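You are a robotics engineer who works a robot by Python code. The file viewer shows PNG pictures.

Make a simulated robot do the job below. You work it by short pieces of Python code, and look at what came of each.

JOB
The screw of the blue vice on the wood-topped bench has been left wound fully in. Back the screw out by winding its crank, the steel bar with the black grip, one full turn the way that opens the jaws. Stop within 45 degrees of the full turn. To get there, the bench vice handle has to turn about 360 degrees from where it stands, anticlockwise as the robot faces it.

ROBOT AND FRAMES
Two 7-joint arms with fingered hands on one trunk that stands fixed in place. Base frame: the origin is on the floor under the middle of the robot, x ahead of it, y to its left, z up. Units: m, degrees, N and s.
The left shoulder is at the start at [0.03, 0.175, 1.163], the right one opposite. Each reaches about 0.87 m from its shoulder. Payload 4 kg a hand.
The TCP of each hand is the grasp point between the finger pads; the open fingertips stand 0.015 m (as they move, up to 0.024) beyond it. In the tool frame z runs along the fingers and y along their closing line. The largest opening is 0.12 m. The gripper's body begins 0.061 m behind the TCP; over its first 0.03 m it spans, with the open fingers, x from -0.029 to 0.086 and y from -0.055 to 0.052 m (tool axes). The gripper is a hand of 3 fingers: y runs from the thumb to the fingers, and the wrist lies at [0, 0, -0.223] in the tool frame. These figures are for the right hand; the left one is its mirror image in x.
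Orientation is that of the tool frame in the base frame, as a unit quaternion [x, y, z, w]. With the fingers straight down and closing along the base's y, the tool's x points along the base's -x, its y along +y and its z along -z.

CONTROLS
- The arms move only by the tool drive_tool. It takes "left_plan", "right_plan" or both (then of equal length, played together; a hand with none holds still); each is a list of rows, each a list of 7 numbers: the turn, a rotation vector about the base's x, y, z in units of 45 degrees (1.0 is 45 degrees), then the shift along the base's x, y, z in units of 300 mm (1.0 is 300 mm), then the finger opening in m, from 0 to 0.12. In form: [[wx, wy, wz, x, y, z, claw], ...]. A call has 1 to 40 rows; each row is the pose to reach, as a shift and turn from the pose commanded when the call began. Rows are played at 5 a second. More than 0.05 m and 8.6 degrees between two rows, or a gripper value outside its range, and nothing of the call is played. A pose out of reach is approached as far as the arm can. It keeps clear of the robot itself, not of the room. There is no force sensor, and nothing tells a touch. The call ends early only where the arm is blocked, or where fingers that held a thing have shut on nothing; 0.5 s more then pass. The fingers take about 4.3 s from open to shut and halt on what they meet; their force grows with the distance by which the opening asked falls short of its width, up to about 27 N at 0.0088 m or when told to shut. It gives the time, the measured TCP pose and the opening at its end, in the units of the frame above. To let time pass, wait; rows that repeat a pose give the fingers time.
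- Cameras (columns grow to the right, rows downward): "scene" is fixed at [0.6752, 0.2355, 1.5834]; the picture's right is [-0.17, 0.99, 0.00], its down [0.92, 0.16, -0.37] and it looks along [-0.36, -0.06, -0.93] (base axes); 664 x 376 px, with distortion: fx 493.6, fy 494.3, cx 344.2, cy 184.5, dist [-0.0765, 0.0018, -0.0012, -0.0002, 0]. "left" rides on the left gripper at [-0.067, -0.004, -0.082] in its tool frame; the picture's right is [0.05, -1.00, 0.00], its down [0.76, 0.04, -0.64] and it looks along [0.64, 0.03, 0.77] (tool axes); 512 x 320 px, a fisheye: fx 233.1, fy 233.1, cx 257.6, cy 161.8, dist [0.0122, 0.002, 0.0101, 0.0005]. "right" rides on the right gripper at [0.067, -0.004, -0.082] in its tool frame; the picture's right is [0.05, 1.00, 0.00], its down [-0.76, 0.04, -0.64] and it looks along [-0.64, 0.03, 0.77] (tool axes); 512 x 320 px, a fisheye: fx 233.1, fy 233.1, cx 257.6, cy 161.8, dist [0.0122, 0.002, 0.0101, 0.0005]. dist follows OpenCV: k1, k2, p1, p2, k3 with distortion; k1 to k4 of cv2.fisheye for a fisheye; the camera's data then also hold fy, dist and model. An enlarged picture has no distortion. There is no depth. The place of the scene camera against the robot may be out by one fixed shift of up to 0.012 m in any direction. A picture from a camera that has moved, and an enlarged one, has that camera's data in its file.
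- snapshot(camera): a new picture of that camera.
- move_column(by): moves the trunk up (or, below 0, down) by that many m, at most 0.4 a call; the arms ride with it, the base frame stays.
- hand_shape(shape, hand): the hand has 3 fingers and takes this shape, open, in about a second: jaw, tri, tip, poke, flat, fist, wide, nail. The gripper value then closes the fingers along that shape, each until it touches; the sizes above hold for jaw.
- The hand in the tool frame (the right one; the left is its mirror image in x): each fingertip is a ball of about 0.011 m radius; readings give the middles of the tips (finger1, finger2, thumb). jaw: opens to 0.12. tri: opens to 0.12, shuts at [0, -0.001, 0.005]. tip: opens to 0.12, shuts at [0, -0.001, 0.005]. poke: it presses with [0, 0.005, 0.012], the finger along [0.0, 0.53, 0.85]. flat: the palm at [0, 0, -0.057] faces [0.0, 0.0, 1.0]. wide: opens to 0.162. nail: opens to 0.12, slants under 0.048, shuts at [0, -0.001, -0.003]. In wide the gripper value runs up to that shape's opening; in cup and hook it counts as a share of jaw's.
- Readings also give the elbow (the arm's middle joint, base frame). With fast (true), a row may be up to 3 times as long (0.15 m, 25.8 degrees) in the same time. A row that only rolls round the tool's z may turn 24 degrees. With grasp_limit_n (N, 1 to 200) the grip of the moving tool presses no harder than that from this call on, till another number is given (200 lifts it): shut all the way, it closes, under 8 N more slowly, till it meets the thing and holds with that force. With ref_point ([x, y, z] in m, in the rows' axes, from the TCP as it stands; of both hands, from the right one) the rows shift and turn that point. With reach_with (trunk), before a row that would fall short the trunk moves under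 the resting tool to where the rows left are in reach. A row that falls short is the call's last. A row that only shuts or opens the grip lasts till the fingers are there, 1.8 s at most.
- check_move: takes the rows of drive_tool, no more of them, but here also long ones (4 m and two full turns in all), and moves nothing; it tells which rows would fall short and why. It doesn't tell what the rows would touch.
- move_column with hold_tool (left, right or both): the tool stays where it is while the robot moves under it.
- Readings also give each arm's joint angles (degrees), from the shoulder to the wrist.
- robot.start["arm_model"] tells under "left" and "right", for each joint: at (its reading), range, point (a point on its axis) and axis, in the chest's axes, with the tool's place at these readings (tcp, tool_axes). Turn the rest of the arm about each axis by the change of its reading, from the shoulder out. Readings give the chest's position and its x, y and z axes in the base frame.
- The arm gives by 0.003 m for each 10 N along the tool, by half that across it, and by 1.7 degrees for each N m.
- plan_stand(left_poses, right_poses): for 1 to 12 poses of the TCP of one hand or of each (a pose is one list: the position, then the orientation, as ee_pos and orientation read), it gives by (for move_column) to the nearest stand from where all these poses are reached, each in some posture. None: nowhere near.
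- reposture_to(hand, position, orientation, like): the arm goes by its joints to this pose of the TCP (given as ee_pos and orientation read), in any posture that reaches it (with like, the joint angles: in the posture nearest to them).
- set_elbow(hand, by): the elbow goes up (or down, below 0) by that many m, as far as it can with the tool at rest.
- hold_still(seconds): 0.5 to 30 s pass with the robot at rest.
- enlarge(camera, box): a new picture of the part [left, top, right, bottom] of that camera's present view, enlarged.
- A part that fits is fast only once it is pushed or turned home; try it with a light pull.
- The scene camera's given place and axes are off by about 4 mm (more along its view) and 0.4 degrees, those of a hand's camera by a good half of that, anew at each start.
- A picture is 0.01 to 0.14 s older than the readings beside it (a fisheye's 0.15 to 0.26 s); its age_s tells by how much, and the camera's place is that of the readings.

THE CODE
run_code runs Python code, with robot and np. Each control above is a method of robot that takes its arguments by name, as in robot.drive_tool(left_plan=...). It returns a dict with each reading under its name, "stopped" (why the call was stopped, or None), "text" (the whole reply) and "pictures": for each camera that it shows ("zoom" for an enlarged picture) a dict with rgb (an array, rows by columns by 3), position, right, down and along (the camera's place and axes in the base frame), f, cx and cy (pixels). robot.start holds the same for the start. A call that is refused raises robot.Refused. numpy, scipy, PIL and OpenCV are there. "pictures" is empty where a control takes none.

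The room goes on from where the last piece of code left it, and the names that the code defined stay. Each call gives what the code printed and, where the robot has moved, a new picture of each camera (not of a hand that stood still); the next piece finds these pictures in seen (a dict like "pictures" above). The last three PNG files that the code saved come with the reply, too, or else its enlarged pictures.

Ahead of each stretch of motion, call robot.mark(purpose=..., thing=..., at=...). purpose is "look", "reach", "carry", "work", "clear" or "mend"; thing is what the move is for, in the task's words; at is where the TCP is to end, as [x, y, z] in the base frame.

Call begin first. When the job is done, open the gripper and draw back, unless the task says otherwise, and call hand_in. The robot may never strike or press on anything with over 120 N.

Request:
begin()

```text
The code runs in /workdir/runs/start0.
time: 0.0
left_ee_pos: [0.4454, 0.4157, 0.9688]
left_orientation: [0.0, 1.0, 0.0, 0.0]
left_finger_gap: 0.1197
left_shape: jaw
left_fingertips: [[-0.0155, 0.0711, 0.005], [0.0146, 0.0712, 0.005], [-0.001, -0.0717, 0.0033]]
left_joint angles: [8.6, 33.0, -25.9, 96.6, -5.3, 43.0, 64.0]
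left_elbow: [0.2355, 0.3076, 1.391]
right_ee_pos: [0.4483, -0.0144, 1.0261]
right_orientation: [0.0, 1.0, 0.0, 0.0]
right_finger_gap: 0.1197
right_shape: jaw
right_fingertips: [[0.0154, 0.0702, 0.0053], [-0.0151, 0.0703, 0.0052], [0.0003, -0.0719, 0.0032]]
right_joint angles: [-21.0, 37.9, 3.1, 103.1, -26.6, 50.6, -47.3]
right_elbow: [0.2472, -0.1767, 1.4152]
trunk travel left (down, up): [-0.224, 0.316]
chest position: [0.0008, 0.0003, 1.1628]
chest axes: [[1.0, 0.0, -0.0004], [0.0, 1.0, 0.0], [0.0004, 0.0, 1.0]]
at 0 s; pictures: scene, right, left
```

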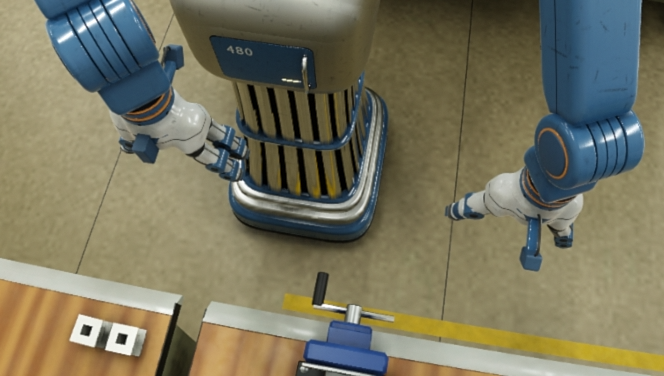

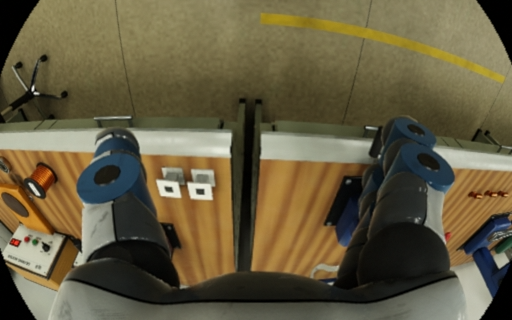

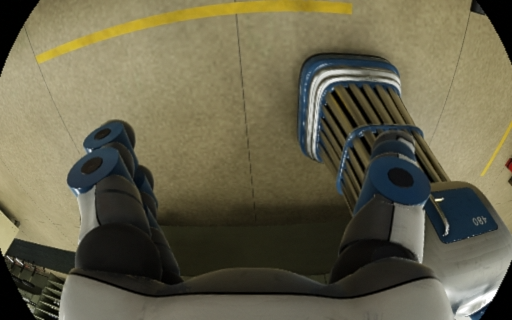

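```python
import json
print(robot.start.keys())
print(robot.start['arm_model'])
for k,p in robot.start['pictures'].items():
    print(k,{a:b for a,b in p.items() if a!='rgb'})
z1=robot.enlarge(camera='scene',box=[280,256,420,376])
print(z1['text'])
print({a:b for a,b in z1['pictures']['zoom'].items() if a!='rgb'}, z1['pictures']['zoom']['rgb'].shape)
z2=robot.enlarge(camera='right',box=[300,90,460,260])
print({a:b for a,b in z2['pictures']['zoom'].items() if a!='rgb'}, z2['pictures']['zoom']['rgb'].shape)
```

```text
dict_keys(['stopped', 'text', 'time', 'left_ee_pos', 'left_orientation', 'left_finger_gap', 'left_shape', 'left_fingertips', 'left_joint angles', 'left_elbow', 'right_ee_pos', 'right_orientation', 'right_finger_gap', 'right_shape', 'right_fingertips', 'right_joint angles', 'right_elbow', 'trunk travel left (down, up)', 'chest position', 'chest axes', 'pictures', 'arm_model'])
{'left': {'at': [8.61, 33.04, -25.88, 96.62, -5.28, 43.04, 64.03], 'range': [[-129.0, 129.0], [-84.0, 118.0], [-147.0, 147.0], [2.0, 147.0], [-164.0, 164.0], [-115.0, 115.0], [-172.0, 172.0]], 'point': [[0.0296, 0.1201, -0.1501], [0.0295, 0.175, 0.0002], [0.0833, 0.2113, 0.0761], [0.2334, 0.3085, 0.2297], [0.3158, 0.3523, 0.1824], [0.4441, 0.4148, 0.0298], [0.4441, 0.4148, -0.0402]], 'axis': [[-0.0004, 0.3429, 0.9394], [-0.1495, 0.9288, -0.3391], [-0.5388, -0.3641, -0.7597], [-0.4964, 0.8658, -0.0629], [-0.614, -0.299, 0.7305], [-0.4378, 0.8991, -0.0001], [-0.0005, -0.0002, 1.0]], 'slides': [False, False, False, False, False, False, False], 'tcp': [0.4442, 0.4148, -0.1928], 'tool_axes': [[-1.0, 0.0001, -0.0005], [0.0001, 1.0, 0.0002], [0.0005, 0.0002, -1.0]]}, 'right': {'at': [-20.98, 37.86, 3.1, 103.11, -26.57, 50.58, -47.33], 'range': [[-129.0, 129.0], [-84.0, 118.0], [-147.0, 147.0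], [2.0, 147.0], [-164.0, 164.0], [-115.0, 115.0], [-172.0, 172.0]], 'point': [[0.0296, -0.1202, -0.1501], [0.0295, -0.1751, 0.0002], [0.0867, -0.1815, 0.0818], [0.246, -0.1776, 0.2556], [0.3278, -0.1241, 0.218], [0.4465, -0.0147, 0.0855], [0.4465, -0.0147, 0.0155]], 'axis': [[0.0004, 0.3429, -0.9394], [-0.3582, 0.8771, 0.3201], [0.5728, -0.0643, 0.8172], [-0.3975, 0.8501, 0.3455], [0.5682, 0.5237, -0.6347], [-0.6778, 0.7352, -0.0002], [0.0005, 0.0001, -1.0]], 'slides': [False, False, False, False, False, False, False], 'tcp': [0.4466, -0.0147, -0.1371], 'tool_axes': [[-1.0, -0.0001, -0.0005], [-0.0001, 1.0, 0.0001], [0.0005, 0.0001, -1.0]]}}
scene {'position': array([0.6752, 0.2355, 1.5834]), 'right': array([-0.1712,  0.9852,  0.    ]), 'down': array([ 0.917 ,  0.1593, -0.3657]), 'along': array([-0.3603, -0.0626, -0.9307]), 'f': 493.6, 'cx': 344.2, 'cy': 184.5, 'fy': 494.3, 'dist': array([-0.0765,  0.0018, -0.0012, -0.0002,  0.    ]), 'model': 'radial', 'age_s': 0.104}
right {'position': array([ 0.3807, -0.019 ,  1.1073]), 'right': array([-5.380e-02,  9.985e-01, -1.000e-04]), 'down': array([0.7645, 0.0413, 0.6434]), 'along': array([ 0.6425,  0.0346, -0.7656]), 'f': 233.1, 'cx': 257.6, 'cy': 161.8, 'fy': 233.1, 'dist': array([0.0122, 0.002 , 0.0101, 0.0005]), 'model': 'fisheye', 'age_s': 0.207}
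left {'position': array([0.513 , 0.4112, 1.0521]), 'right': array([-0.0552, -0.9984, -0.0011]), 'down': array([-0.7636,  0.0415,  0.6444]), 'along': array([-0.6434,  0.0364, -0.7647]), 'f': 233.1, 'cx': 257.6, 'cy': 161.8, 'fy': 233.1, 'dist': array([0.0122, 0.002 , 0.0101, 0.0005]), 'model': 'fisheye', 'age_s': 0.225}
3.07 times; it has an f, cx and cy of its own
{'position': array([0.6752, 0.2355, 1.5834]), 'right': array([-0.1712,  0.9852,  0.    ]), 'down': array([ 0.917 ,  0.1593, -0.3657]), 'along': array([-0.3603, -0.0626, -0.9307]), 'f': 1515.9, 'cx': 313.7, 'cy': -219.7, 'age_s': 0.104} (377, 664, 3)
{'position': array([ 0.3807, -0.019 ,  1.1073]), 'right': array([-5.380e-02,  9.985e-01, -1.000e-04]), 'down': array([0.7645, 0.0413, 0.6434]), 'along': array([ 0.6425,  0.0346, -0.7656]), 'f': 481.2, 'cx': -88.7, 'cy': 212.7, 'age_s': 0.207} (512, 512, 3)
at 0 s; pictures: 002_zoom.png, 003_zoom.png
```

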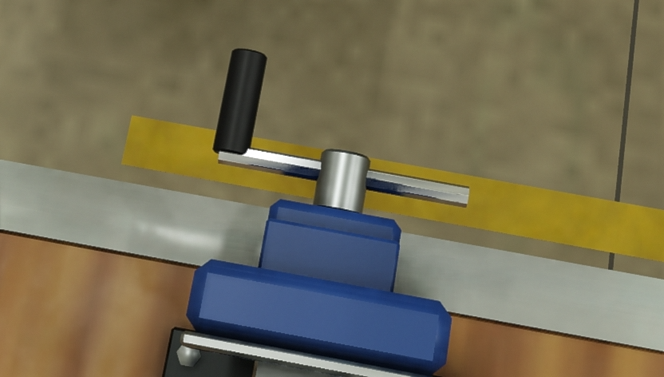

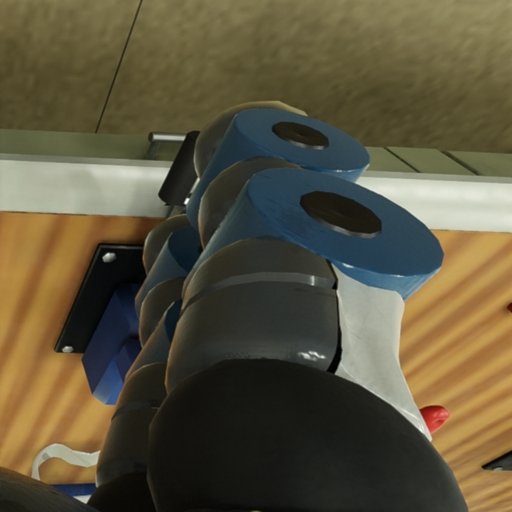

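```python
z3=robot.enlarge(camera='scene',box=[300,265,400,335])
print(z3['text'],{a:b for a,b in z3['pictures']['zoom'].items() if a!='rgb'}, z3['pictures']['zoom']['rgb'].shape)
z4=robot.enlarge(camera='right',box=[345,110,405,175])
print(z4['text'],{a:b for a,b in z4['pictures']['zoom'].items() if a!='rgb'}, z4['pictures']['zoom']['rgb'].shape)
z5=robot.enlarge(camera='right',box=[120,80,400,300])
print(z5['text'],{a:b for a,b in z5['pictures']['zoom'].items() if a!='rgb'}, z5['pictures']['zoom']['rgb'].shape)
```

```text
5.30 times; it has an f, cx and cy of its own {'position': array([0.6752, 0.2355, 1.5834]), 'right': array([-0.1712,  0.9852,  0.    ]), 'down': array([ 0.917 ,  0.1593, -0.3657]), 'along': array([-0.3603, -0.0626, -0.9307]), 'f': 2615.6, 'cx': 300.8, 'cy': -427.3, 'age_s': 0.104} (377, 664, 3)
6.31 times; it has an f, cx and cy of its own {'position': array([ 0.3807, -0.019 ,  1.1073]), 'right': array([-5.380e-02,  9.985e-01, -1.000e-04]), 'down': array([0.7645, 0.0413, 0.6434]), 'along': array([ 0.6425,  0.0346, -0.7656]), 'f': 1470.4, 'cx': -578.2, 'cy': 399.5, 'age_s': 0.207} (512, 512, 3)
1.40 times; it has an f, cx and cy of its own {'position': array([ 0.3807, -0.019 ,  1.1073]), 'right': array([-5.380e-02,  9.985e-01, -1.000e-04]), 'down': array([0.7645, 0.0413, 0.6434]), 'along': array([ 0.6425,  0.0346, -0.7656]), 'f': 326.8, 'cx': 250.1, 'cy': 197.3, 'age_s': 0.207} (512, 512, 3)
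at 0 s; pictures: 004_zoom.png, 005_zoom.png, 006_zoom.png
```

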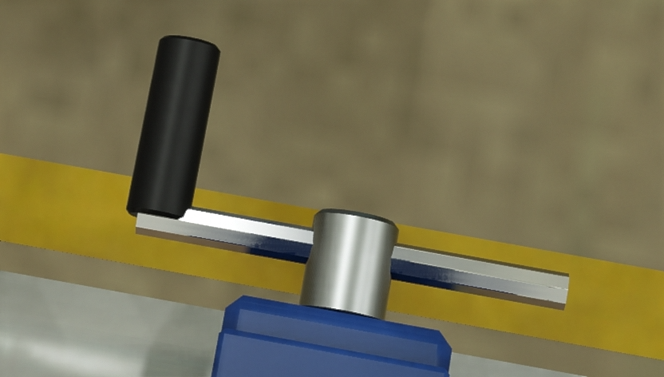

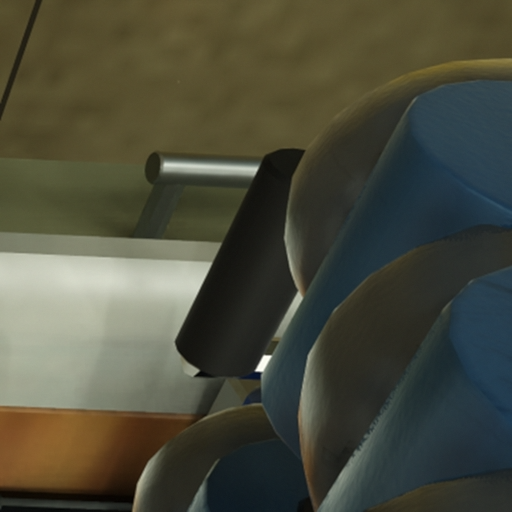

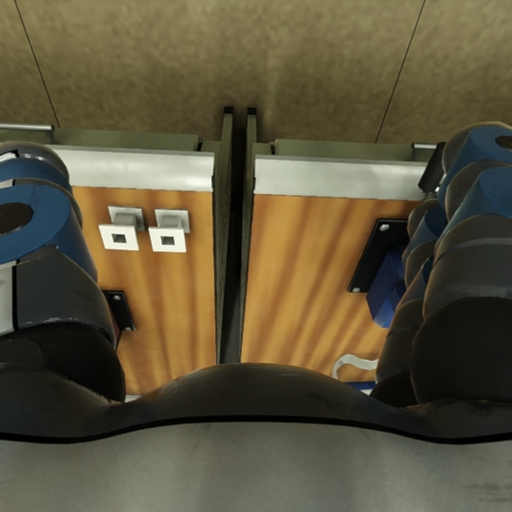

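```python
def ray(p,u,v):
    d=p['right']*(u-p['cx'])/p['f']+p['down']*(v-p['cy'])/p.get('fy',p['f'])+p['along']
    return np.array(p['position']),d/np.linalg.norm(d)
def tri(*rs):
    A=np.zeros((3,3));b=np.zeros(3)
    for o,d in rs:
        M=np.eye(3)-np.outer(d,d);A+=M;b+=M@o
    x=np.linalg.solve(A,b)
    return x,[round(float(np.linalg.norm(np.cross(x-o,d))),4) for o,d in rs]
def atz(r,z):
    o,d=r;return o+d*(z-o[2])/d[2]
def proj(p,X):
    v=np.array(X)-p['position'];z=v@p['along']
    return np.array([p['cx']+p['f']*(v@p['right'])/z,p['cy']+p.get('fy',p['f'])*(v@p['down'])/z])
np.set_printoptions(precision=4,suppress=True)
P1,P2,P3,P4,P5=[z['pictures']['zoom'] for z in (z1,z2,z3,z4,z5)]
print('free',tri(ray(P3,190,46),ray(P4,288,163)))
print('base',tri(ray(P3,157,210),ray(P4,218,352)))
print('bolt',tri(ray(P1,188,354),ray(P2,109,257)))
for z in (0.86,0.88,0.9,0.92,0.94):
    print(z,[atz(ray(P3,*q),z) for q in [(190,46),(157,210),(137,222),(568,291),(356,218),(345,310)]])
```

```text
free (array([0.5349, 0.1777, 0.8311]), [0.0012, 0.0012])
base (array([0.5823, 0.1782, 0.8376]), [0.0004, 0.0004])
bolt (array([0.6763, 0.1738, 0.8046]), [0.0007, 0.0007])
0.86 [array([0.5394, 0.1807, 0.86  ]), array([0.5848, 0.1802, 0.86  ]), array([0.5888, 0.1755, 0.86  ]), array([0.5868, 0.2929, 0.86  ]), array([0.5776, 0.2337, 0.86  ]), array([0.6019, 0.2348, 0.86  ])]
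0.88 [array([0.5432, 0.1822, 0.88  ]), array([0.5873, 0.1817, 0.88  ]), array([0.5912, 0.1771, 0.88  ]), array([0.5893, 0.2913, 0.88  ]), array([0.5803, 0.2338, 0.88  ]), array([0.604 , 0.2348, 0.88  ])]
0.9 [array([0.5469, 0.1837, 0.9   ]), array([0.5898, 0.1833, 0.9   ]), array([0.5936, 0.1788, 0.9   ]), array([0.5917, 0.2897, 0.9   ]), array([0.583 , 0.2338, 0.9   ]), array([0.606 , 0.2348, 0.9   ])]
0.92 [array([0.5507, 0.1853, 0.92  ]), array([0.5923, 0.1848, 0.92  ]), array([0.596 , 0.1805, 0.92  ]), array([0.5942, 0.2881, 0.92  ]), array([0.5857, 0.2339, 0.92  ]), array([0.608 , 0.2348, 0.92  ])]
0.94 [array([0.5544, 0.1868, 0.94  ]), array([0.5948, 0.1863, 0.94  ]), array([0.5984, 0.1821, 0.94  ]), array([0.5966, 0.2865, 0.94  ]), array([0.5884, 0.2339, 0.94  ]), array([0.61  , 0.2348, 0.94  ])]
at 0 s; pictures: none, as the robot has not moved
```

```python
from scipy.spatial.transform import Rotation as Rot
S=robot.start
p0=np.array(S['left_ee_pos']);R0=Rot.from_quat(S['left_orientation'])
def row(p,R,g,pref,Rref):
    w=(R*Rref.inv()).as_rotvec(degrees=True)/45
    return [*map(float,w),*map(float,(np.array(p)-pref)/0.3),float(g)]
for tilt in (0,10,20):
    Rg=Rot.from_euler('y',-(90-tilt),degrees=True)*R0
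    rows=[row([0.47,0.2,0.845],Rg,0.06,p0,R0),row([0.553,0.178,0.835],Rg,0.06,p0,R0)]
    c=np.array([0.553,0.234,0.84])
    for a in range(15,361,15):
        rows.append(row(c+0.058*np.array([0,-np.cos(np.radians(a)),np.sin(np.radians(a))]),Rg,0.06,p0,R0))
    r=robot.check_move(left_plan=rows)
    print(tilt,Rg.as_quat(),r['text'])
# yaw of bench and jaw
for a,b,z in [((0,160),(664,276),0.79),((0,231),(664,333),0.79),((182,337),(380,371),0.88),((212,260),(440,302),0.88)]:
    A,B=atz(ray(P1,*a),z),atz(ray(P1,*b),z);print(A,B,np.degrees(np.arctan2(B[0]-A[0],B[1]-A[1])))
```

```text
0 [0.     0.7071 0.     0.7071] every row is in reach
left fingertips at the last pose, as now bent (base frame): [[0.557, 0.246, 0.856], [0.557, 0.246, 0.826], [0.555, 0.103, 0.841]]
10 [0.     0.766  0.     0.6428] every row is in reach
left fingertips at the last pose, as now bent (base frame): [[0.56, 0.246, 0.854], [0.555, 0.246, 0.825], [0.555, 0.103, 0.84]]
20 [0.     0.8192 0.     0.5736] every row is in reach
left fingertips at the last pose, as now bent (base frame): [[0.562, 0.246, 0.853], [0.552, 0.246, 0.825], [0.555, 0.103, 0.84]]
[0.6013 0.0597 0.79  ] [0.5997 0.3995 0.79  ] -0.2818411372073068
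[0.6353 0.0682 0.79  ] [0.6263 0.4019 0.79  ] -1.5427800082367804
[0.6695 0.1763 0.88  ] [0.6683 0.2634 0.88  ] -0.7443735985866531
[0.6358 0.1829 0.88  ] [0.6359 0.285  0.88  ] 0.084052386109205
at 0 s; pictures: scene
```

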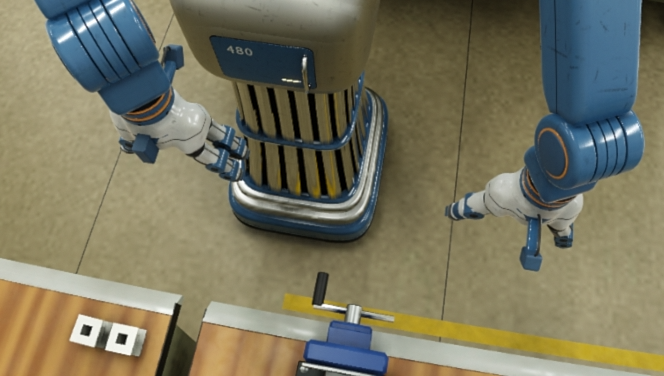

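```python
from scipy.spatial.transform import Slerp
Rg=Rot.from_euler('y',-90,degrees=True)*R0
pre=np.array([0.482,0.180,0.836])
N=16
sl=Slerp([0,1],Rot.concatenate([R0,Rg]))
rows=[]
for i in range(1,N+1):
    t=i/N;s=0.3*t+0.7*(3*t*t-2*t**3)
    rows.append(row(p0+(pre-p0)*s,sl(s),0.12+(0.055-0.12)*t,p0,R0))
print(robot.check_move(left_plan=rows)['text'])
robot.mark(purpose='reach',thing='black grip of the vice crank',at=[float(v) for v in pre])
r=robot.drive_tool(left_plan=rows)
print(r['text'])
cmd=pre.copy()
```

```text
every row is in reach
left fingertips at the last pose, as now bent (base frame): [[0.486, 0.25, 0.852], [0.486, 0.25, 0.822], [0.484, 0.107, 0.837]]
time: 3.7
left_ee_pos: [0.4802, 0.1788, 0.8364]
left_orientation: [-0.001, 0.708, 0.0, 0.707]
left_finger_gap: 0.0525
left_shape: jaw
left_fingertips: [[-0.015, 0.037, 0.0048], [0.0148, 0.037, 0.0051], [-0.0002, -0.038, 0.0028]]
left_joint angles: [34.9, 84.9, 6.4, 117.1, -35.3, -104.5, 52.3]
left_elbow: [0.3078, 0.3504, 1.089]
right_ee_pos: [0.4483, -0.0143, 1.0263]
right_orientation: [0.0, 1.0, 0.0, 0.0]
right_finger_gap: 0.1197
right_shape: jaw
right_fingertips: [[0.0154, 0.0702, 0.0053], [-0.0151, 0.0703, 0.0052], [0.0003, -0.0719, 0.0032]]
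right_joint angles: [-21.0, 37.6, 3.2, 102.9, -26.4, 51.0, -47.4]
right_elbow: [0.2456, -0.177, 1.4178]
left joints allow a turn about the tool's z of: [250.0, -160.0]
trunk travel left (down, up): [-0.224, 0.316]
chest position: [0.0002, 0.0, 1.1584]
chest axes: [[1.0, 0.0, -0.0004], [0.0, 1.0, -0.0001], [0.0004, 0.0001, 1.0]]
at 4 s; pictures: scene, left
```

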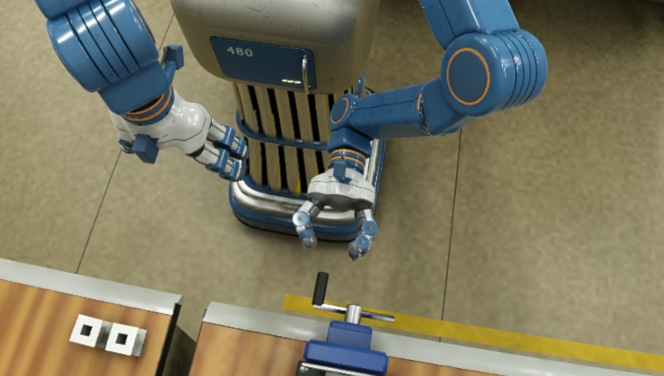

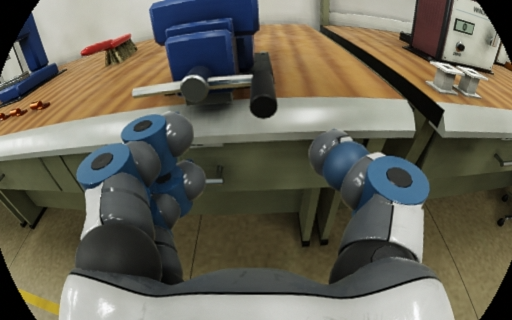

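```python
za=robot.enlarge(camera='left',box=[120,30,300,135]);PA=za['pictures']['zoom']
print(za['text'],{a:b for a,b in PA.items() if a!='rgb'},PA['rgb'].shape)
zb=robot.enlarge(camera='scene',box=[280,200,410,335]);PB=zb['pictures']['zoom']
print(zb['text'],{a:b for a,b in PB.items() if a!='rgb'},PB['rgb'].shape)
from PIL import Image
def up(P,name,k=2):
    im=Image.fromarray(P['rgb']);im.resize((im.width*k,im.height*k),Image.BICUBIC).save(name)
up(PA,'a.png');up(PB,'b.png')
```

```text
2.28 times; it has an f, cx and cy of its own {'position': array([0.3997, 0.176 , 0.9031]), 'right': array([ 0.0015, -0.9986, -0.0524]), 'down': array([-0.6445,  0.0391, -0.7636]), 'along': array([ 0.7646,  0.0348, -0.6436]), 'f': 532.6, 'cx': 402.2, 'cy': 479.8, 'age_s': 0.219} (512, 512, 3)
2.76 times; it has an f, cx and cy of its own {'position': array([0.6752, 0.2355, 1.5834]), 'right': array([-0.1712,  0.9852,  0.    ]), 'down': array([ 0.917 ,  0.1593, -0.3657]), 'along': array([-0.3603, -0.0626, -0.9307]), 'f': 1363.8, 'cx': 329.7, 'cy': -42.8, 'age_s': 0.098} (377, 664, 3)
at 4 s; pictures: a.png, b.png
```

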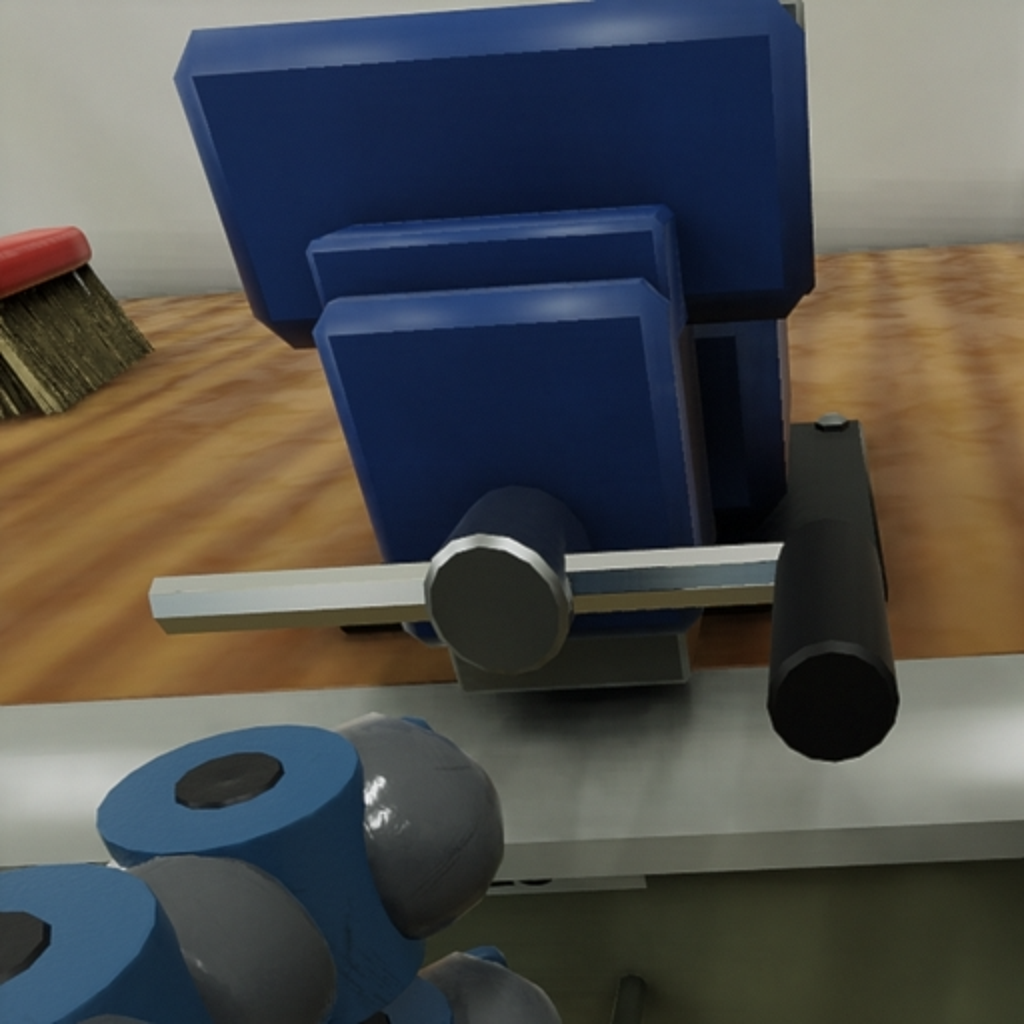

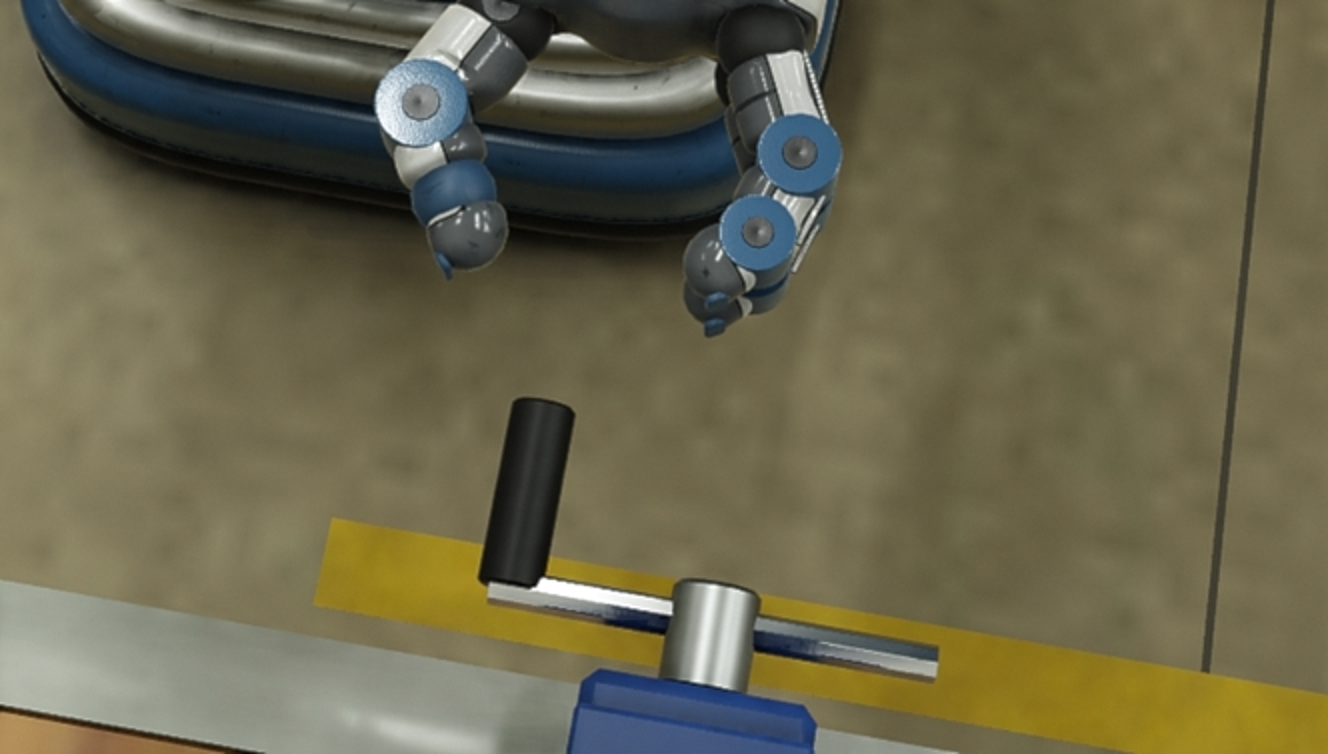

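```python
def r2(P,u,v):return ray(P,(u+0.5)/2-0.5,(v+0.5)/2-0.5)
Rm=Rot.from_quat(r['left_orientation']);pm=np.array(r['left_ee_pos'])
tips=[pm+Rm.apply(t) for t in r['left_fingertips']]
for t in tips:print(t,proj(PB,t)*2,proj(PA,t)*2)
print('thumb seen',atz(r2(PB,468,230),tips[2][2])-tips[2],'f1',atz(r2(PB,723,262),tips[0][2])-tips[0])
print('grip end',tri(ray(P3,190,46),r2(PA,833,703)))
print('grip end 3',tri(ray(P3,190,46),r2(PA,833,703),ray(P4,288,163)))
print('grip base',tri(ray(P3,157,210),r2(PA,829,568)))
print('hub',tri(ray(P3,356,217),r2(PA,497,608)))
print('bar end',tri(ray(P3,568,291),r2(PA,160,605)))
print('bolt',tri(ray(P1,188,354),r2(PA,831,420)),tri(ray(P2,109,257),r2(PA,831,420)))
print('front corners',tri(ray(P3,243,296),r2(PA,333,300)),tri(ray(P3,243,296),r2(PA,643,281)),tri(ray(P3,438,331),r2(PA,333,300)))
```

```text
[0.485  0.2158 0.8513] [707.287  241.7352] [410.5848 811.6449]
[0.4852 0.2158 0.8215] [705.2884 269.091 ] [ 488.8813 1037.4108]
[0.4831 0.1408 0.8366] [445.4911 204.1166] [1196.5171  915.521 ]
thumb seen [0.0062 0.0076 0.    ] f1 [0.0048 0.005  0.    ]
grip end (array([0.5348, 0.1773, 0.8353]), [0.0015, 0.0015])
grip end 3 (array([0.5349, 0.1767, 0.8341]), [0.0021, 0.0015, 0.0016])
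grip base (array([0.5819, 0.177 , 0.8368]), [0.0014, 0.0014])
hub (array([0.5744, 0.2326, 0.8358]), [0.001, 0.001])
bar end (array([0.5841, 0.2945, 0.8358]), [0.0004, 0.0004])
bolt (array([0.6759, 0.1752, 0.8378]), [0.0017, 0.0017]) (array([0.6544, 0.1657, 0.8358]), [0.0106, 0.0106])
front corners (array([0.5968, 0.2288, 0.8792]), [0.0223, 0.0223]) (array([0.605 , 0.2061, 0.877 ]), [0.0018, 0.0018]) (array([0.6054, 0.2579, 0.8771]), [0.0017, 0.0017])
at 4 s; pictures: none, as the robot has not moved
```

```python
zc=robot.enlarge(camera='scene',box=[285,205,385,265]);PC=zc['pictures']['zoom']
import cv2
im=cv2.resize(PC['rgb'],None,fx=2,fy=2,interpolation=cv2.INTER_CUBIC)
off=np.array([0.005,0.0055,0])
for t in tips:
    q=proj(PC,t+off)*2;rad=0.011*PC['f']*2/((t-PC['position'])@PC['along'])
    cv2.circle(im,(int(q[0]),int(q[1])),int(rad),(255,0,0),1)
Image.fromarray(im).save('c.png')
def rs(P,u,v):
    o,d=ray(P,u,v);return o-off,d
print('grip end hands',tri(r2(PA,833,703),ray(P4,288,163)))
print('grip base hands',tri(r2(PA,829,568),ray(P4,218,352)))
print('grip end',tri(rs(P3,190,46),r2(PA,833,703)))
print('grip base',tri(rs(P3,157,210),r2(PA,829,568)))
print('hub',tri(rs(P3,356,217),r2(PA,497,608)))
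print('bar end',tri(rs(P3,568,291),r2(PA,160,605)))
```

```text
grip end hands (array([0.5343, 0.1752, 0.8349]), [0.001, 0.001])
grip base hands (array([0.5815, 0.1763, 0.8379]), [0.0011, 0.0011])
grip end (array([0.5302, 0.1747, 0.8379]), [0.0012, 0.0012])
grip base (array([0.5771, 0.1744, 0.8388]), [0.0013, 0.0013])
hub (array([0.5691, 0.2289, 0.838 ]), [0.0009, 0.0009])
bar end (array([0.5787, 0.2898, 0.8378]), [0.0007, 0.0007])
at 4 s; pictures: c.png
```

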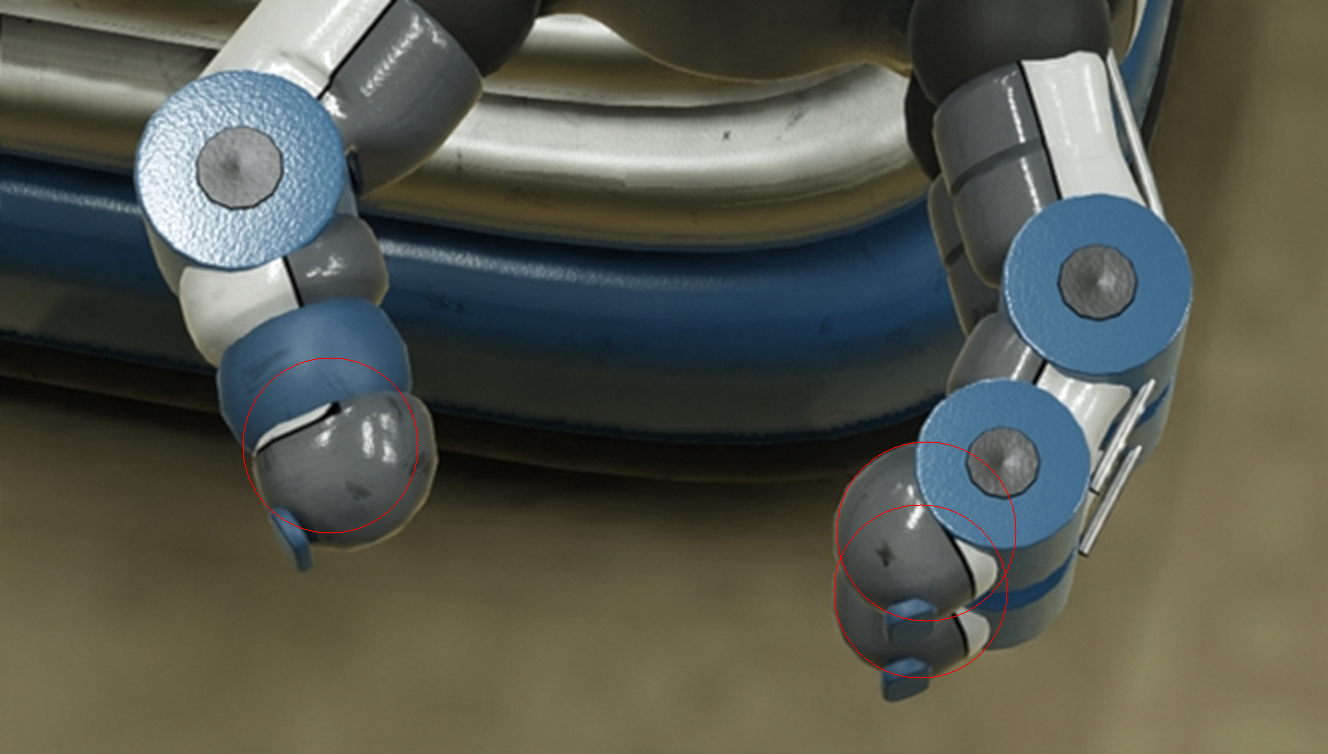

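```python
G=np.array([0.548,0.172,0.837])
pm=np.array(r['left_ee_pos'])
d=G-(pm+np.array([0.0005,0.0003,0.0]))
rows=[]
N=7
for i in range(1,N+1):
    t=i/N;s=0.3*t+0.7*(3*t*t-2*t**3)
    rows.append([0,0,0,*map(float,d*s/0.3),0.055+(0.036-0.055)*t])
robot.mark(purpose='reach',thing='black grip of the vice crank',at=[float(v) for v in G])
r=robot.drive_tool(left_plan=rows)
print(r['text'])
za=robot.enlarge(camera='left',box=[130,70,350,230]);PD=za['pictures']['zoom']
zb=robot.enlarge(camera='scene',box=[280,240,410,335]);PE=zb['pictures']['zoom']
up(PD,'a.png');up(PE,'b.png')
```

```text
time: 5.6
left_ee_pos: [0.5495, 0.1712, 0.8359]
left_orientation: [-0.001, 0.708, -0.001, 0.706]
left_finger_gap: 0.037
left_shape: jaw
left_fingertips: [[-0.0146, 0.027, 0.0044], [0.0151, 0.0272, 0.0033], [-0.0007, -0.0268, 0.0022]]
left_joint angles: [32.1, 84.3, 11.2, 107.2, -30.3, -94.0, 54.8]
left_elbow: [0.3181, 0.3345, 1.0993]
right_ee_pos: [0.4484, -0.0144, 1.0262]
right_orientation: [0.0, 1.0, 0.0, 0.0]
right_finger_gap: 0.1197
right_shape: jaw
right_fingertips: [[0.0154, 0.0702, 0.0053], [-0.0151, 0.0703, 0.0052], [0.0003, -0.0719, 0.0032]]
right_joint angles: [-21.0, 37.6, 3.2, 102.9, -26.4, 51.0, -47.4]
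right_elbow: [0.2456, -0.177, 1.4178]
left joints allow a turn about the tool's z of: [200.0, -160.0]
trunk travel left (down, up): [-0.224, 0.316]
chest position: [0.0003, -0.0001, 1.1583]
chest axes: [[1.0, 0.0, -0.0004], [0.0, 1.0, 0.0], [0.0004, 0.0, 1.0]]
at 6 s; pictures: scene, left, a.png, b.png
```

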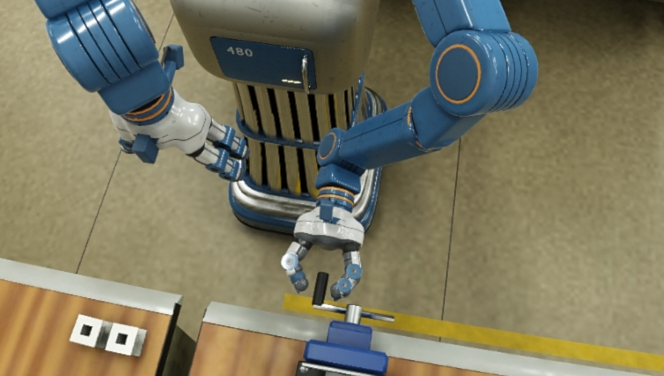

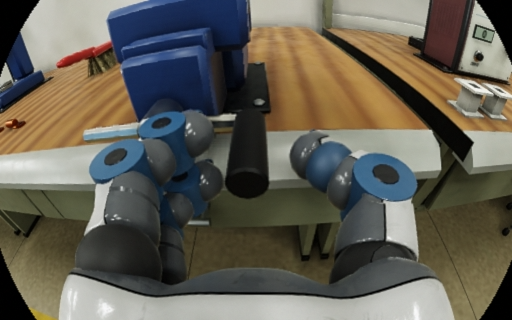

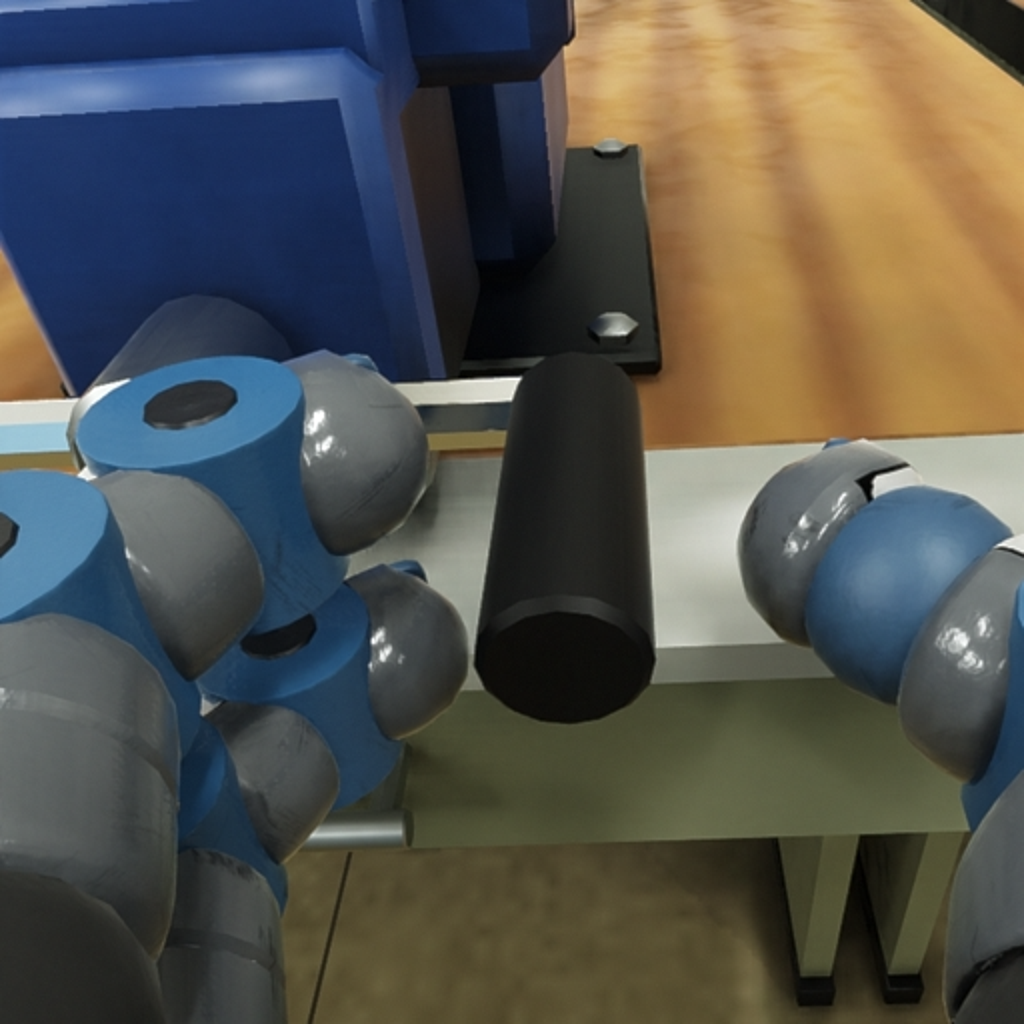

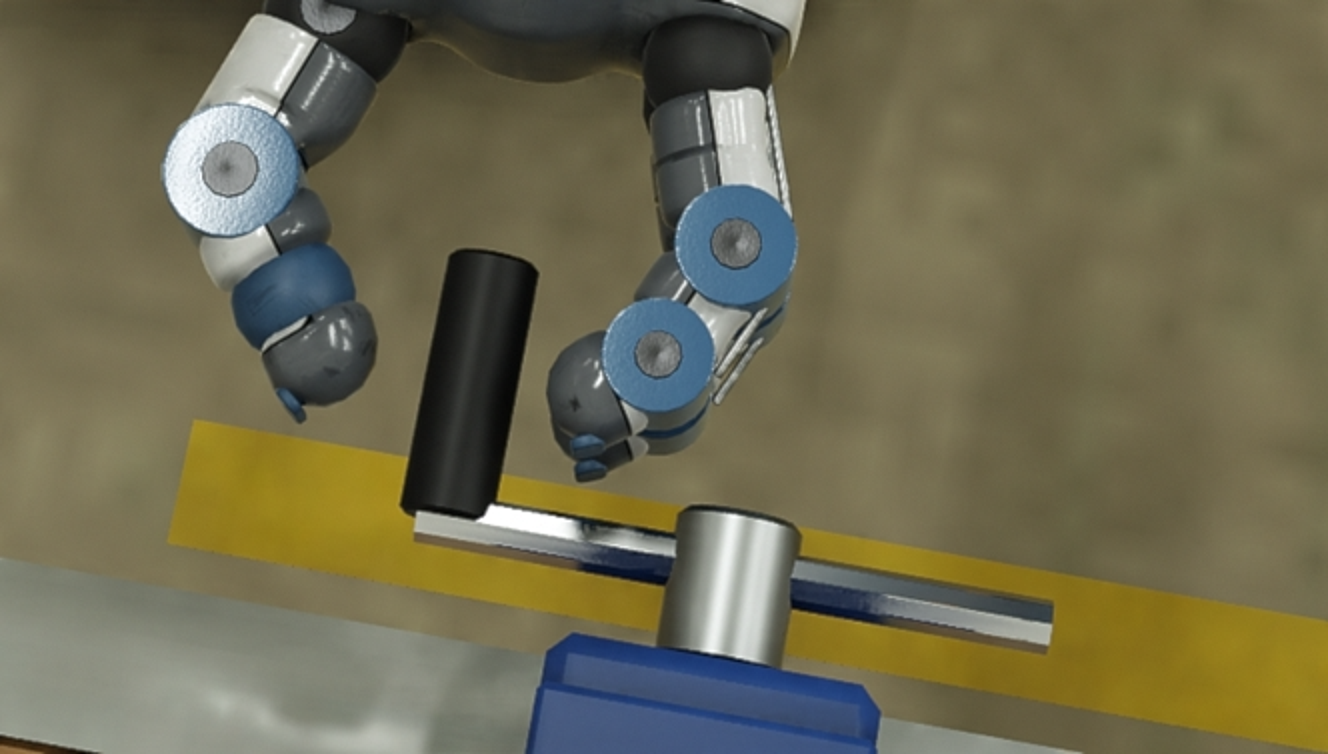

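```python
print('grip end',tri(r2(PA,833,703),r2(PD,565,664)),tri(r2(PA,833,703),r2(PD,565,664),rs(P3,190,46)))
robot.mark(purpose='reach',thing='black grip of the vice crank',at=[0.549,0.172,0.837])
r=robot.drive_tool(left_plan=[[0,0,0,0,0,0,0.0]],grasp_limit_n=15)
print(r['text'])
za=robot.enlarge(camera='left',box=[130,70,350,230]);PD2=za['pictures']['zoom']
zb=robot.enlarge(camera='scene',box=[280,240,410,335]);PE2=zb['pictures']['zoom']
```

```text
grip end (array([0.5339, 0.176 , 0.8359]), [0.0001, 0.0001]) (array([0.5305, 0.1751, 0.8384]), [0.0011, 0.001, 0.0015])
time: 7.9
left_ee_pos: [0.5489, 0.1714, 0.8368]
left_orientation: [0.0, 0.708, -0.002, 0.706]
left_finger_gap: 0.0056
left_shape: jaw
left_fingertips: [[-0.0176, 0.0152, 0.005], [0.0152, 0.0031, 0.0025], [0.0, -0.0132, 0.0013]]
left_joint angles: [32.0, 84.3, 11.3, 107.2, -30.3, -93.9, 54.7]
left_elbow: [0.3162, 0.3354, 1.0982]
right_ee_pos: [0.4485, -0.0147, 1.0261]
right_orientation: [0.0, 1.0, 0.0, -0.001]
right_finger_gap: 0.1197
right_shape: jaw
right_fingertips: [[0.0154, 0.0702, 0.0053], [-0.0151, 0.0703, 0.0052], [0.0003, -0.0719, 0.0032]]
right_joint angles: [-21.0, 37.6, 3.2, 102.9, -26.4, 51.0, -47.4]
right_elbow: [0.2456, -0.177, 1.4178]
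left joints allow a turn about the tool's z of: [200.0, -160.0]
trunk travel left (down, up): [-0.224, 0.316]
chest position: [0.0005, -0.0004, 1.1583]
chest axes: [[1.0, 0.0, -0.0006], [0.0, 1.0, 0.0003], [0.0006, -0.0003, 1.0]]
at 8 s; pictures: scene, left, 022_zoom.png, 023_zoom.png
```

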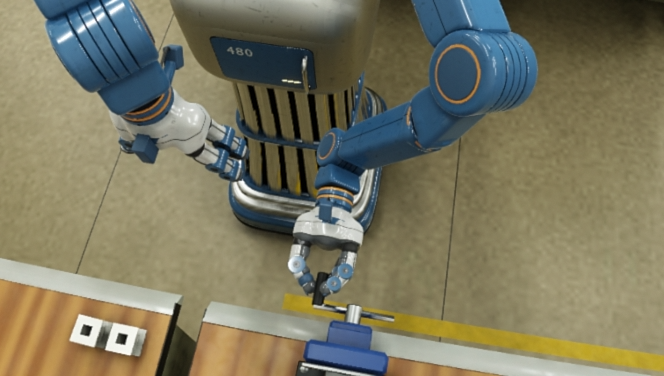

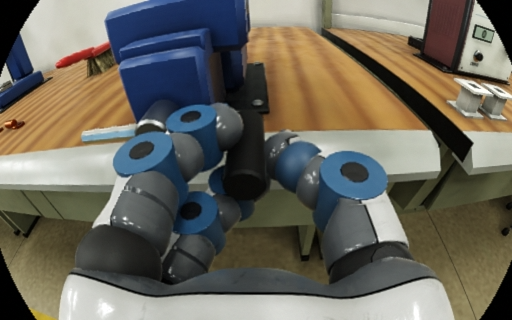

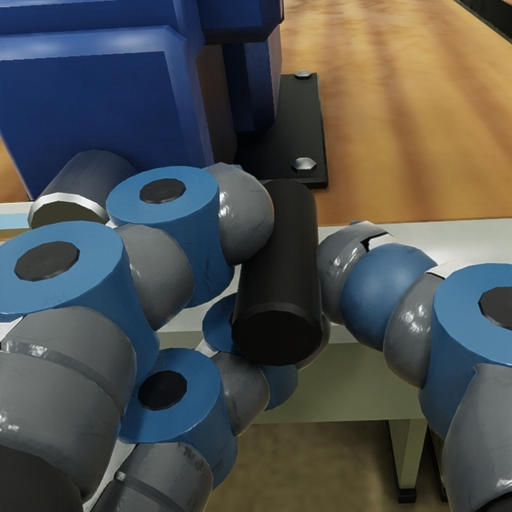

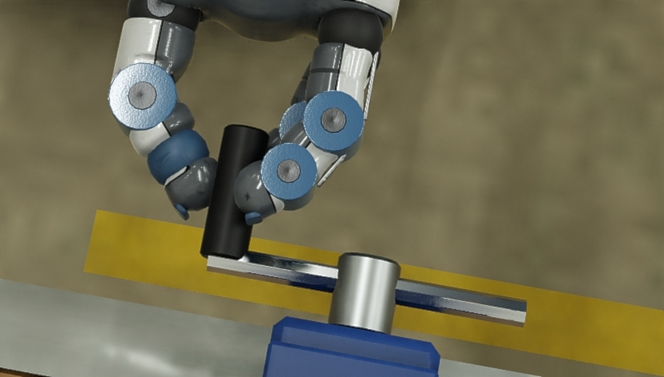

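```python
Rr=0.0545
pg=np.array(r['left_ee_pos'])
def circ(a,pitch=0.003):
    t=np.radians(a);return np.array([-pitch*a/360,Rr*(1-np.cos(t)),Rr*np.sin(t)+0.001*min(a/30,1)])
def cage(r):
    T=np.array(r['left_fingertips'])[:,:2]
    c=np.linalg.solve(2*(T[:2]-T[2]),(T[:2]**2).sum(1)-(T[2]**2).sum())
    return c,np.linalg.norm(T[2]-c),np.array(r['left_ee_pos'])+Rot.from_quat(r['left_orientation']).apply([*c,0])
print(cage(r))
angs=[3,8,15,24,34,44,54,64,74,83,90]
rows=[[0,0,0,*map(float,(circ(a)-circ(0))/0.3),0.0] for a in angs]
robot.mark(purpose='work',thing='vice crank, one turn anticlockwise',at=[float(v) for v in pg+circ(90)])
r=robot.drive_tool(left_plan=rows)
print(r['text'],r['stopped']);print(pg+circ(90),cage(r))
za=robot.enlarge(camera='left',box=[130,70,350,230]);PD3=za['pictures']['zoom']
zb=robot.enlarge(camera='scene',box=[280,256,420,376]);PE3=zb['pictures']['zoom']
```

```text
(array([-0.0028,  0.0047]), np.float64(0.018115133436280677), array([0.5489, 0.1761, 0.8396]))
time: 10.5
left_ee_pos: [0.5486, 0.2255, 0.893]
left_orientation: [-0.001, 0.708, -0.001, 0.706]
left_finger_gap: 0.004
left_shape: jaw
left_fingertips: [[-0.0193, 0.008, 0.0008], [0.0175, -0.0005, 0.0021], [0.0007, -0.0085, -0.0001]]
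left_joint angles: [35.9, 71.6, 10.9, 116.0, -31.9, -90.5, 57.5]
left_elbow: [0.299, 0.3739, 1.1621]
right_ee_pos: [0.4482, -0.0146, 1.0262]
right_orientation: [0.0, 1.0, 0.0, 0.0]
right_finger_gap: 0.1197
right_shape: jaw
right_fingertips: [[0.0154, 0.0702, 0.0053], [-0.0151, 0.0703, 0.0052], [0.0003, -0.0719, 0.0032]]
right_joint angles: [-21.0, 37.7, 3.2, 102.9, -26.4, 51.0, -47.4]
right_elbow: [0.2456, -0.177, 1.4178]
left joints allow a turn about the tool's z of: [230.0, -170.0]
trunk travel left (down, up): [-0.224, 0.316]
chest position: [0.0002, -0.0003, 1.1583]
chest axes: [[1.0, 0.0, -0.0003], [0.0, 1.0, 0.0002], [0.0003, -0.0002, 1.0]] None
[0.5482 0.2259 0.8923] (array([0.0011, 0.0123]), np.float64(0.02083906560053253), array([0.5486, 0.2378, 0.8919]))
at 10 s; pictures: scene, left, 026_zoom.png, 027_zoom.png
```

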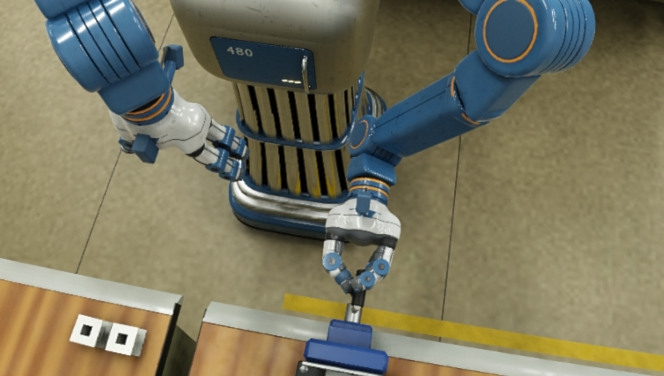

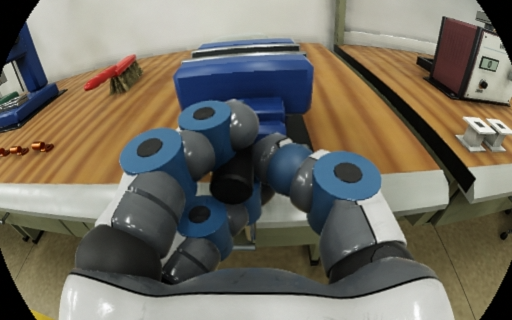

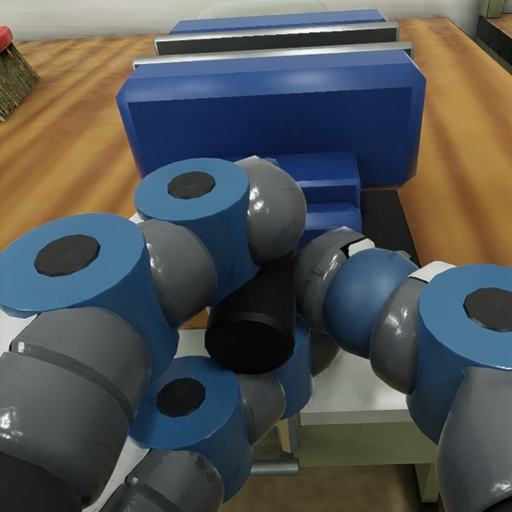

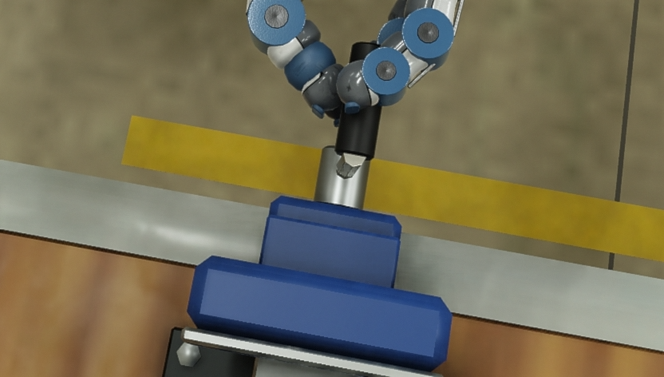

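```python
def atx(r_,x):
    o,d=r_;return o+d*(x-o[0])/d[0]
print('grip before',atx(ray(PD2,277,338),0.531),'now',atx(ray(PD3,249,346),0.529))
def jawshift(P):
    a=cv2.cvtColor(P1['rgb'],cv2.COLOR_RGB2GRAY).astype(np.float32);b=cv2.cvtColor(P['rgb'],cv2.COLOR_RGB2GRAY).astype(np.float32)
    k=4
    T=cv2.resize(a[290:325,402:455],None,fx=k,fy=k,interpolation=cv2.INTER_CUBIC);I=cv2.resize(b[260:335,392:470],None,fx=k,fy=k,interpolation=cv2.INTER_CUBIC)
    m=cv2.matchTemplate(I,T,cv2.TM_CCOEFF_NORMED);_,v,_,l=cv2.minMaxLoc(m)
    du,dv=l[0]/k-10,l[1]/k-30
    return v,du,dv,atz(ray(P1,430+du,305+dv),0.9)-atz(ray(P1,430,305),0.9)
print(jawshift(PE3))
p1=np.array(r['left_ee_pos']);R1=Rg
gt=np.array([0.0,0.0095,0.0])   # grip axis in tool frame
hub=np.array([0.2305,0.8388])
g1=p1+R1.apply(gt);a1=np.degrees(np.arctan2(g1[2]-hub[1],hub[0]-g1[1]));print(g1,a1,np.hypot(*(g1[1:]-hub)))
def pose(a,total,lead=0.007):
    s=(a-a1)/(360-a1)
    R=Rot.from_euler('x',-total*(1.3*s-0.3*s*s),degrees=True)*R1
    t=np.radians(a)
    g=np.array([p1[0]-lead*(a-a1)/360,hub[0]-Rr*np.cos(t),hub[1]+Rr*np.sin(t)])
    return g-R.apply(gt),R
for total in (110,130,150,165):
    rows=[row(*pose(a,total),0,p1,R1) for a in np.linspace(a1,360,29)[1:]]
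    print(total,robot.check_move(left_plan=rows)['text'])
```

```text
grip before [0.531  0.1765 0.8371] now [0.529  0.235  0.8933]
(0.9233078956604004, 0.25, -4.0, array([-0.0016, -0.0001,  0.    ]))
[0.5486 0.235  0.893 ] 94.74614412537822 0.05438648729234131
110 every row is in reach
left fingertips at the last pose, as now bent (base frame): [[0.543, 0.195, 0.833], [0.544, 0.163, 0.854], [0.542, 0.183, 0.855]]
130 every row is in reach
left fingertips at the last pose, as now bent (base frame): [[0.543, 0.193, 0.827], [0.544, 0.169, 0.857], [0.542, 0.188, 0.852]]
150 every row is in reach
left fingertips at the last pose, as now bent (base frame): [[0.543, 0.188, 0.823], [0.544, 0.176, 0.859], [0.542, 0.192, 0.847]]
165 every row is in reach
left fingertips at the last pose, as now bent (base frame): [[0.543, 0.183, 0.821], [0.544, 0.182, 0.858], [0.542, 0.194, 0.843]]
at 10 s; pictures: scene
```

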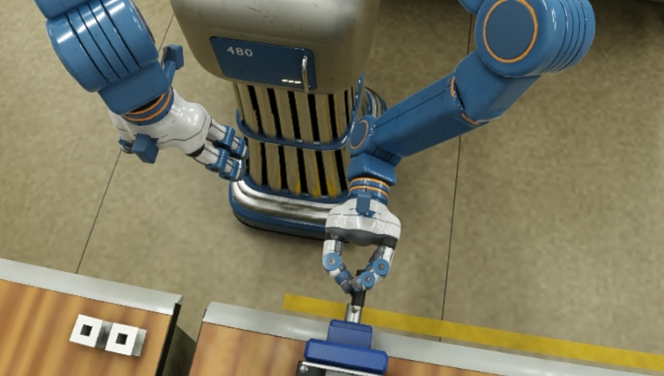

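```python
TOT=140
angs=[100,108]+list(range(118,239,10))
rows=[row(*pose(a,TOT,0.006),0,p1,R1) for a in angs]
pe,Re=pose(angs[-1],TOT,0.006)
robot.mark(purpose='work',thing='vice crank, one turn anticlockwise',at=[float(v) for v in pe])
r=robot.drive_tool(left_plan=rows)
print(r['text'],r['stopped']);print(pe,Re.as_quat(),cage(r))
za=robot.enlarge(camera='left',box=[130,70,350,230]);PD4=za['pictures']['zoom']
zb=robot.enlarge(camera='scene',box=[280,256,420,376]);PE4=zb['pictures']['zoom']
print(jawshift(PE4))
```

```text
time: 14.0
left_ee_pos: [0.546, 0.259, 0.8052]
left_orientation: [-0.483, 0.515, -0.483, 0.519]
left_finger_gap: 0.0036
left_shape: jaw
left_fingertips: [[-0.0182, 0.0069, 0.0003], [0.0198, -0.0012, 0.0022], [0.0007, -0.0085, -0.0001]]
left_joint angles: [57.3, 89.0, 23.6, 98.5, -52.6, -75.2, 136.5]
left_elbow: [0.2243, 0.4226, 1.0438]
right_ee_pos: [0.4478, -0.0146, 1.0265]
right_orientation: [0.0, 1.0, 0.0, 0.0]
right_finger_gap: 0.1197
right_shape: jaw
right_fingertips: [[0.0154, 0.0702, 0.0053], [-0.0151, 0.0703, 0.0052], [0.0003, -0.0719, 0.0032]]
right_joint angles: [-20.9, 38.1, 3.0, 103.2, -26.6, 50.3, -47.3]
right_elbow: [0.2472, -0.1784, 1.4201]
left joints allow a turn about the tool's z of: [360.0, -60.0]
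trunk travel left (down, up): [-0.224, 0.316]
chest position: [0.0005, -0.0003, 1.164]
chest axes: [[1.0, 0.0, 0.0002], [0.0, 1.0, 0.0002], [-0.0002, -0.0002, 1.0]] None
[0.5462 0.2587 0.8021] [-0.4824  0.517  -0.4824  0.517 ] (array([0.0031, 0.0138]), np.float64(0.022411792536265827), array([0.5461, 0.2568, 0.7912]))
(0.9278222322463989, 0.75, -10.0, array([-0.0041, -0.0003,  0.    ]))
at 14 s; pictures: scene, left, 035_zoom.png, 036_zoom.png
```

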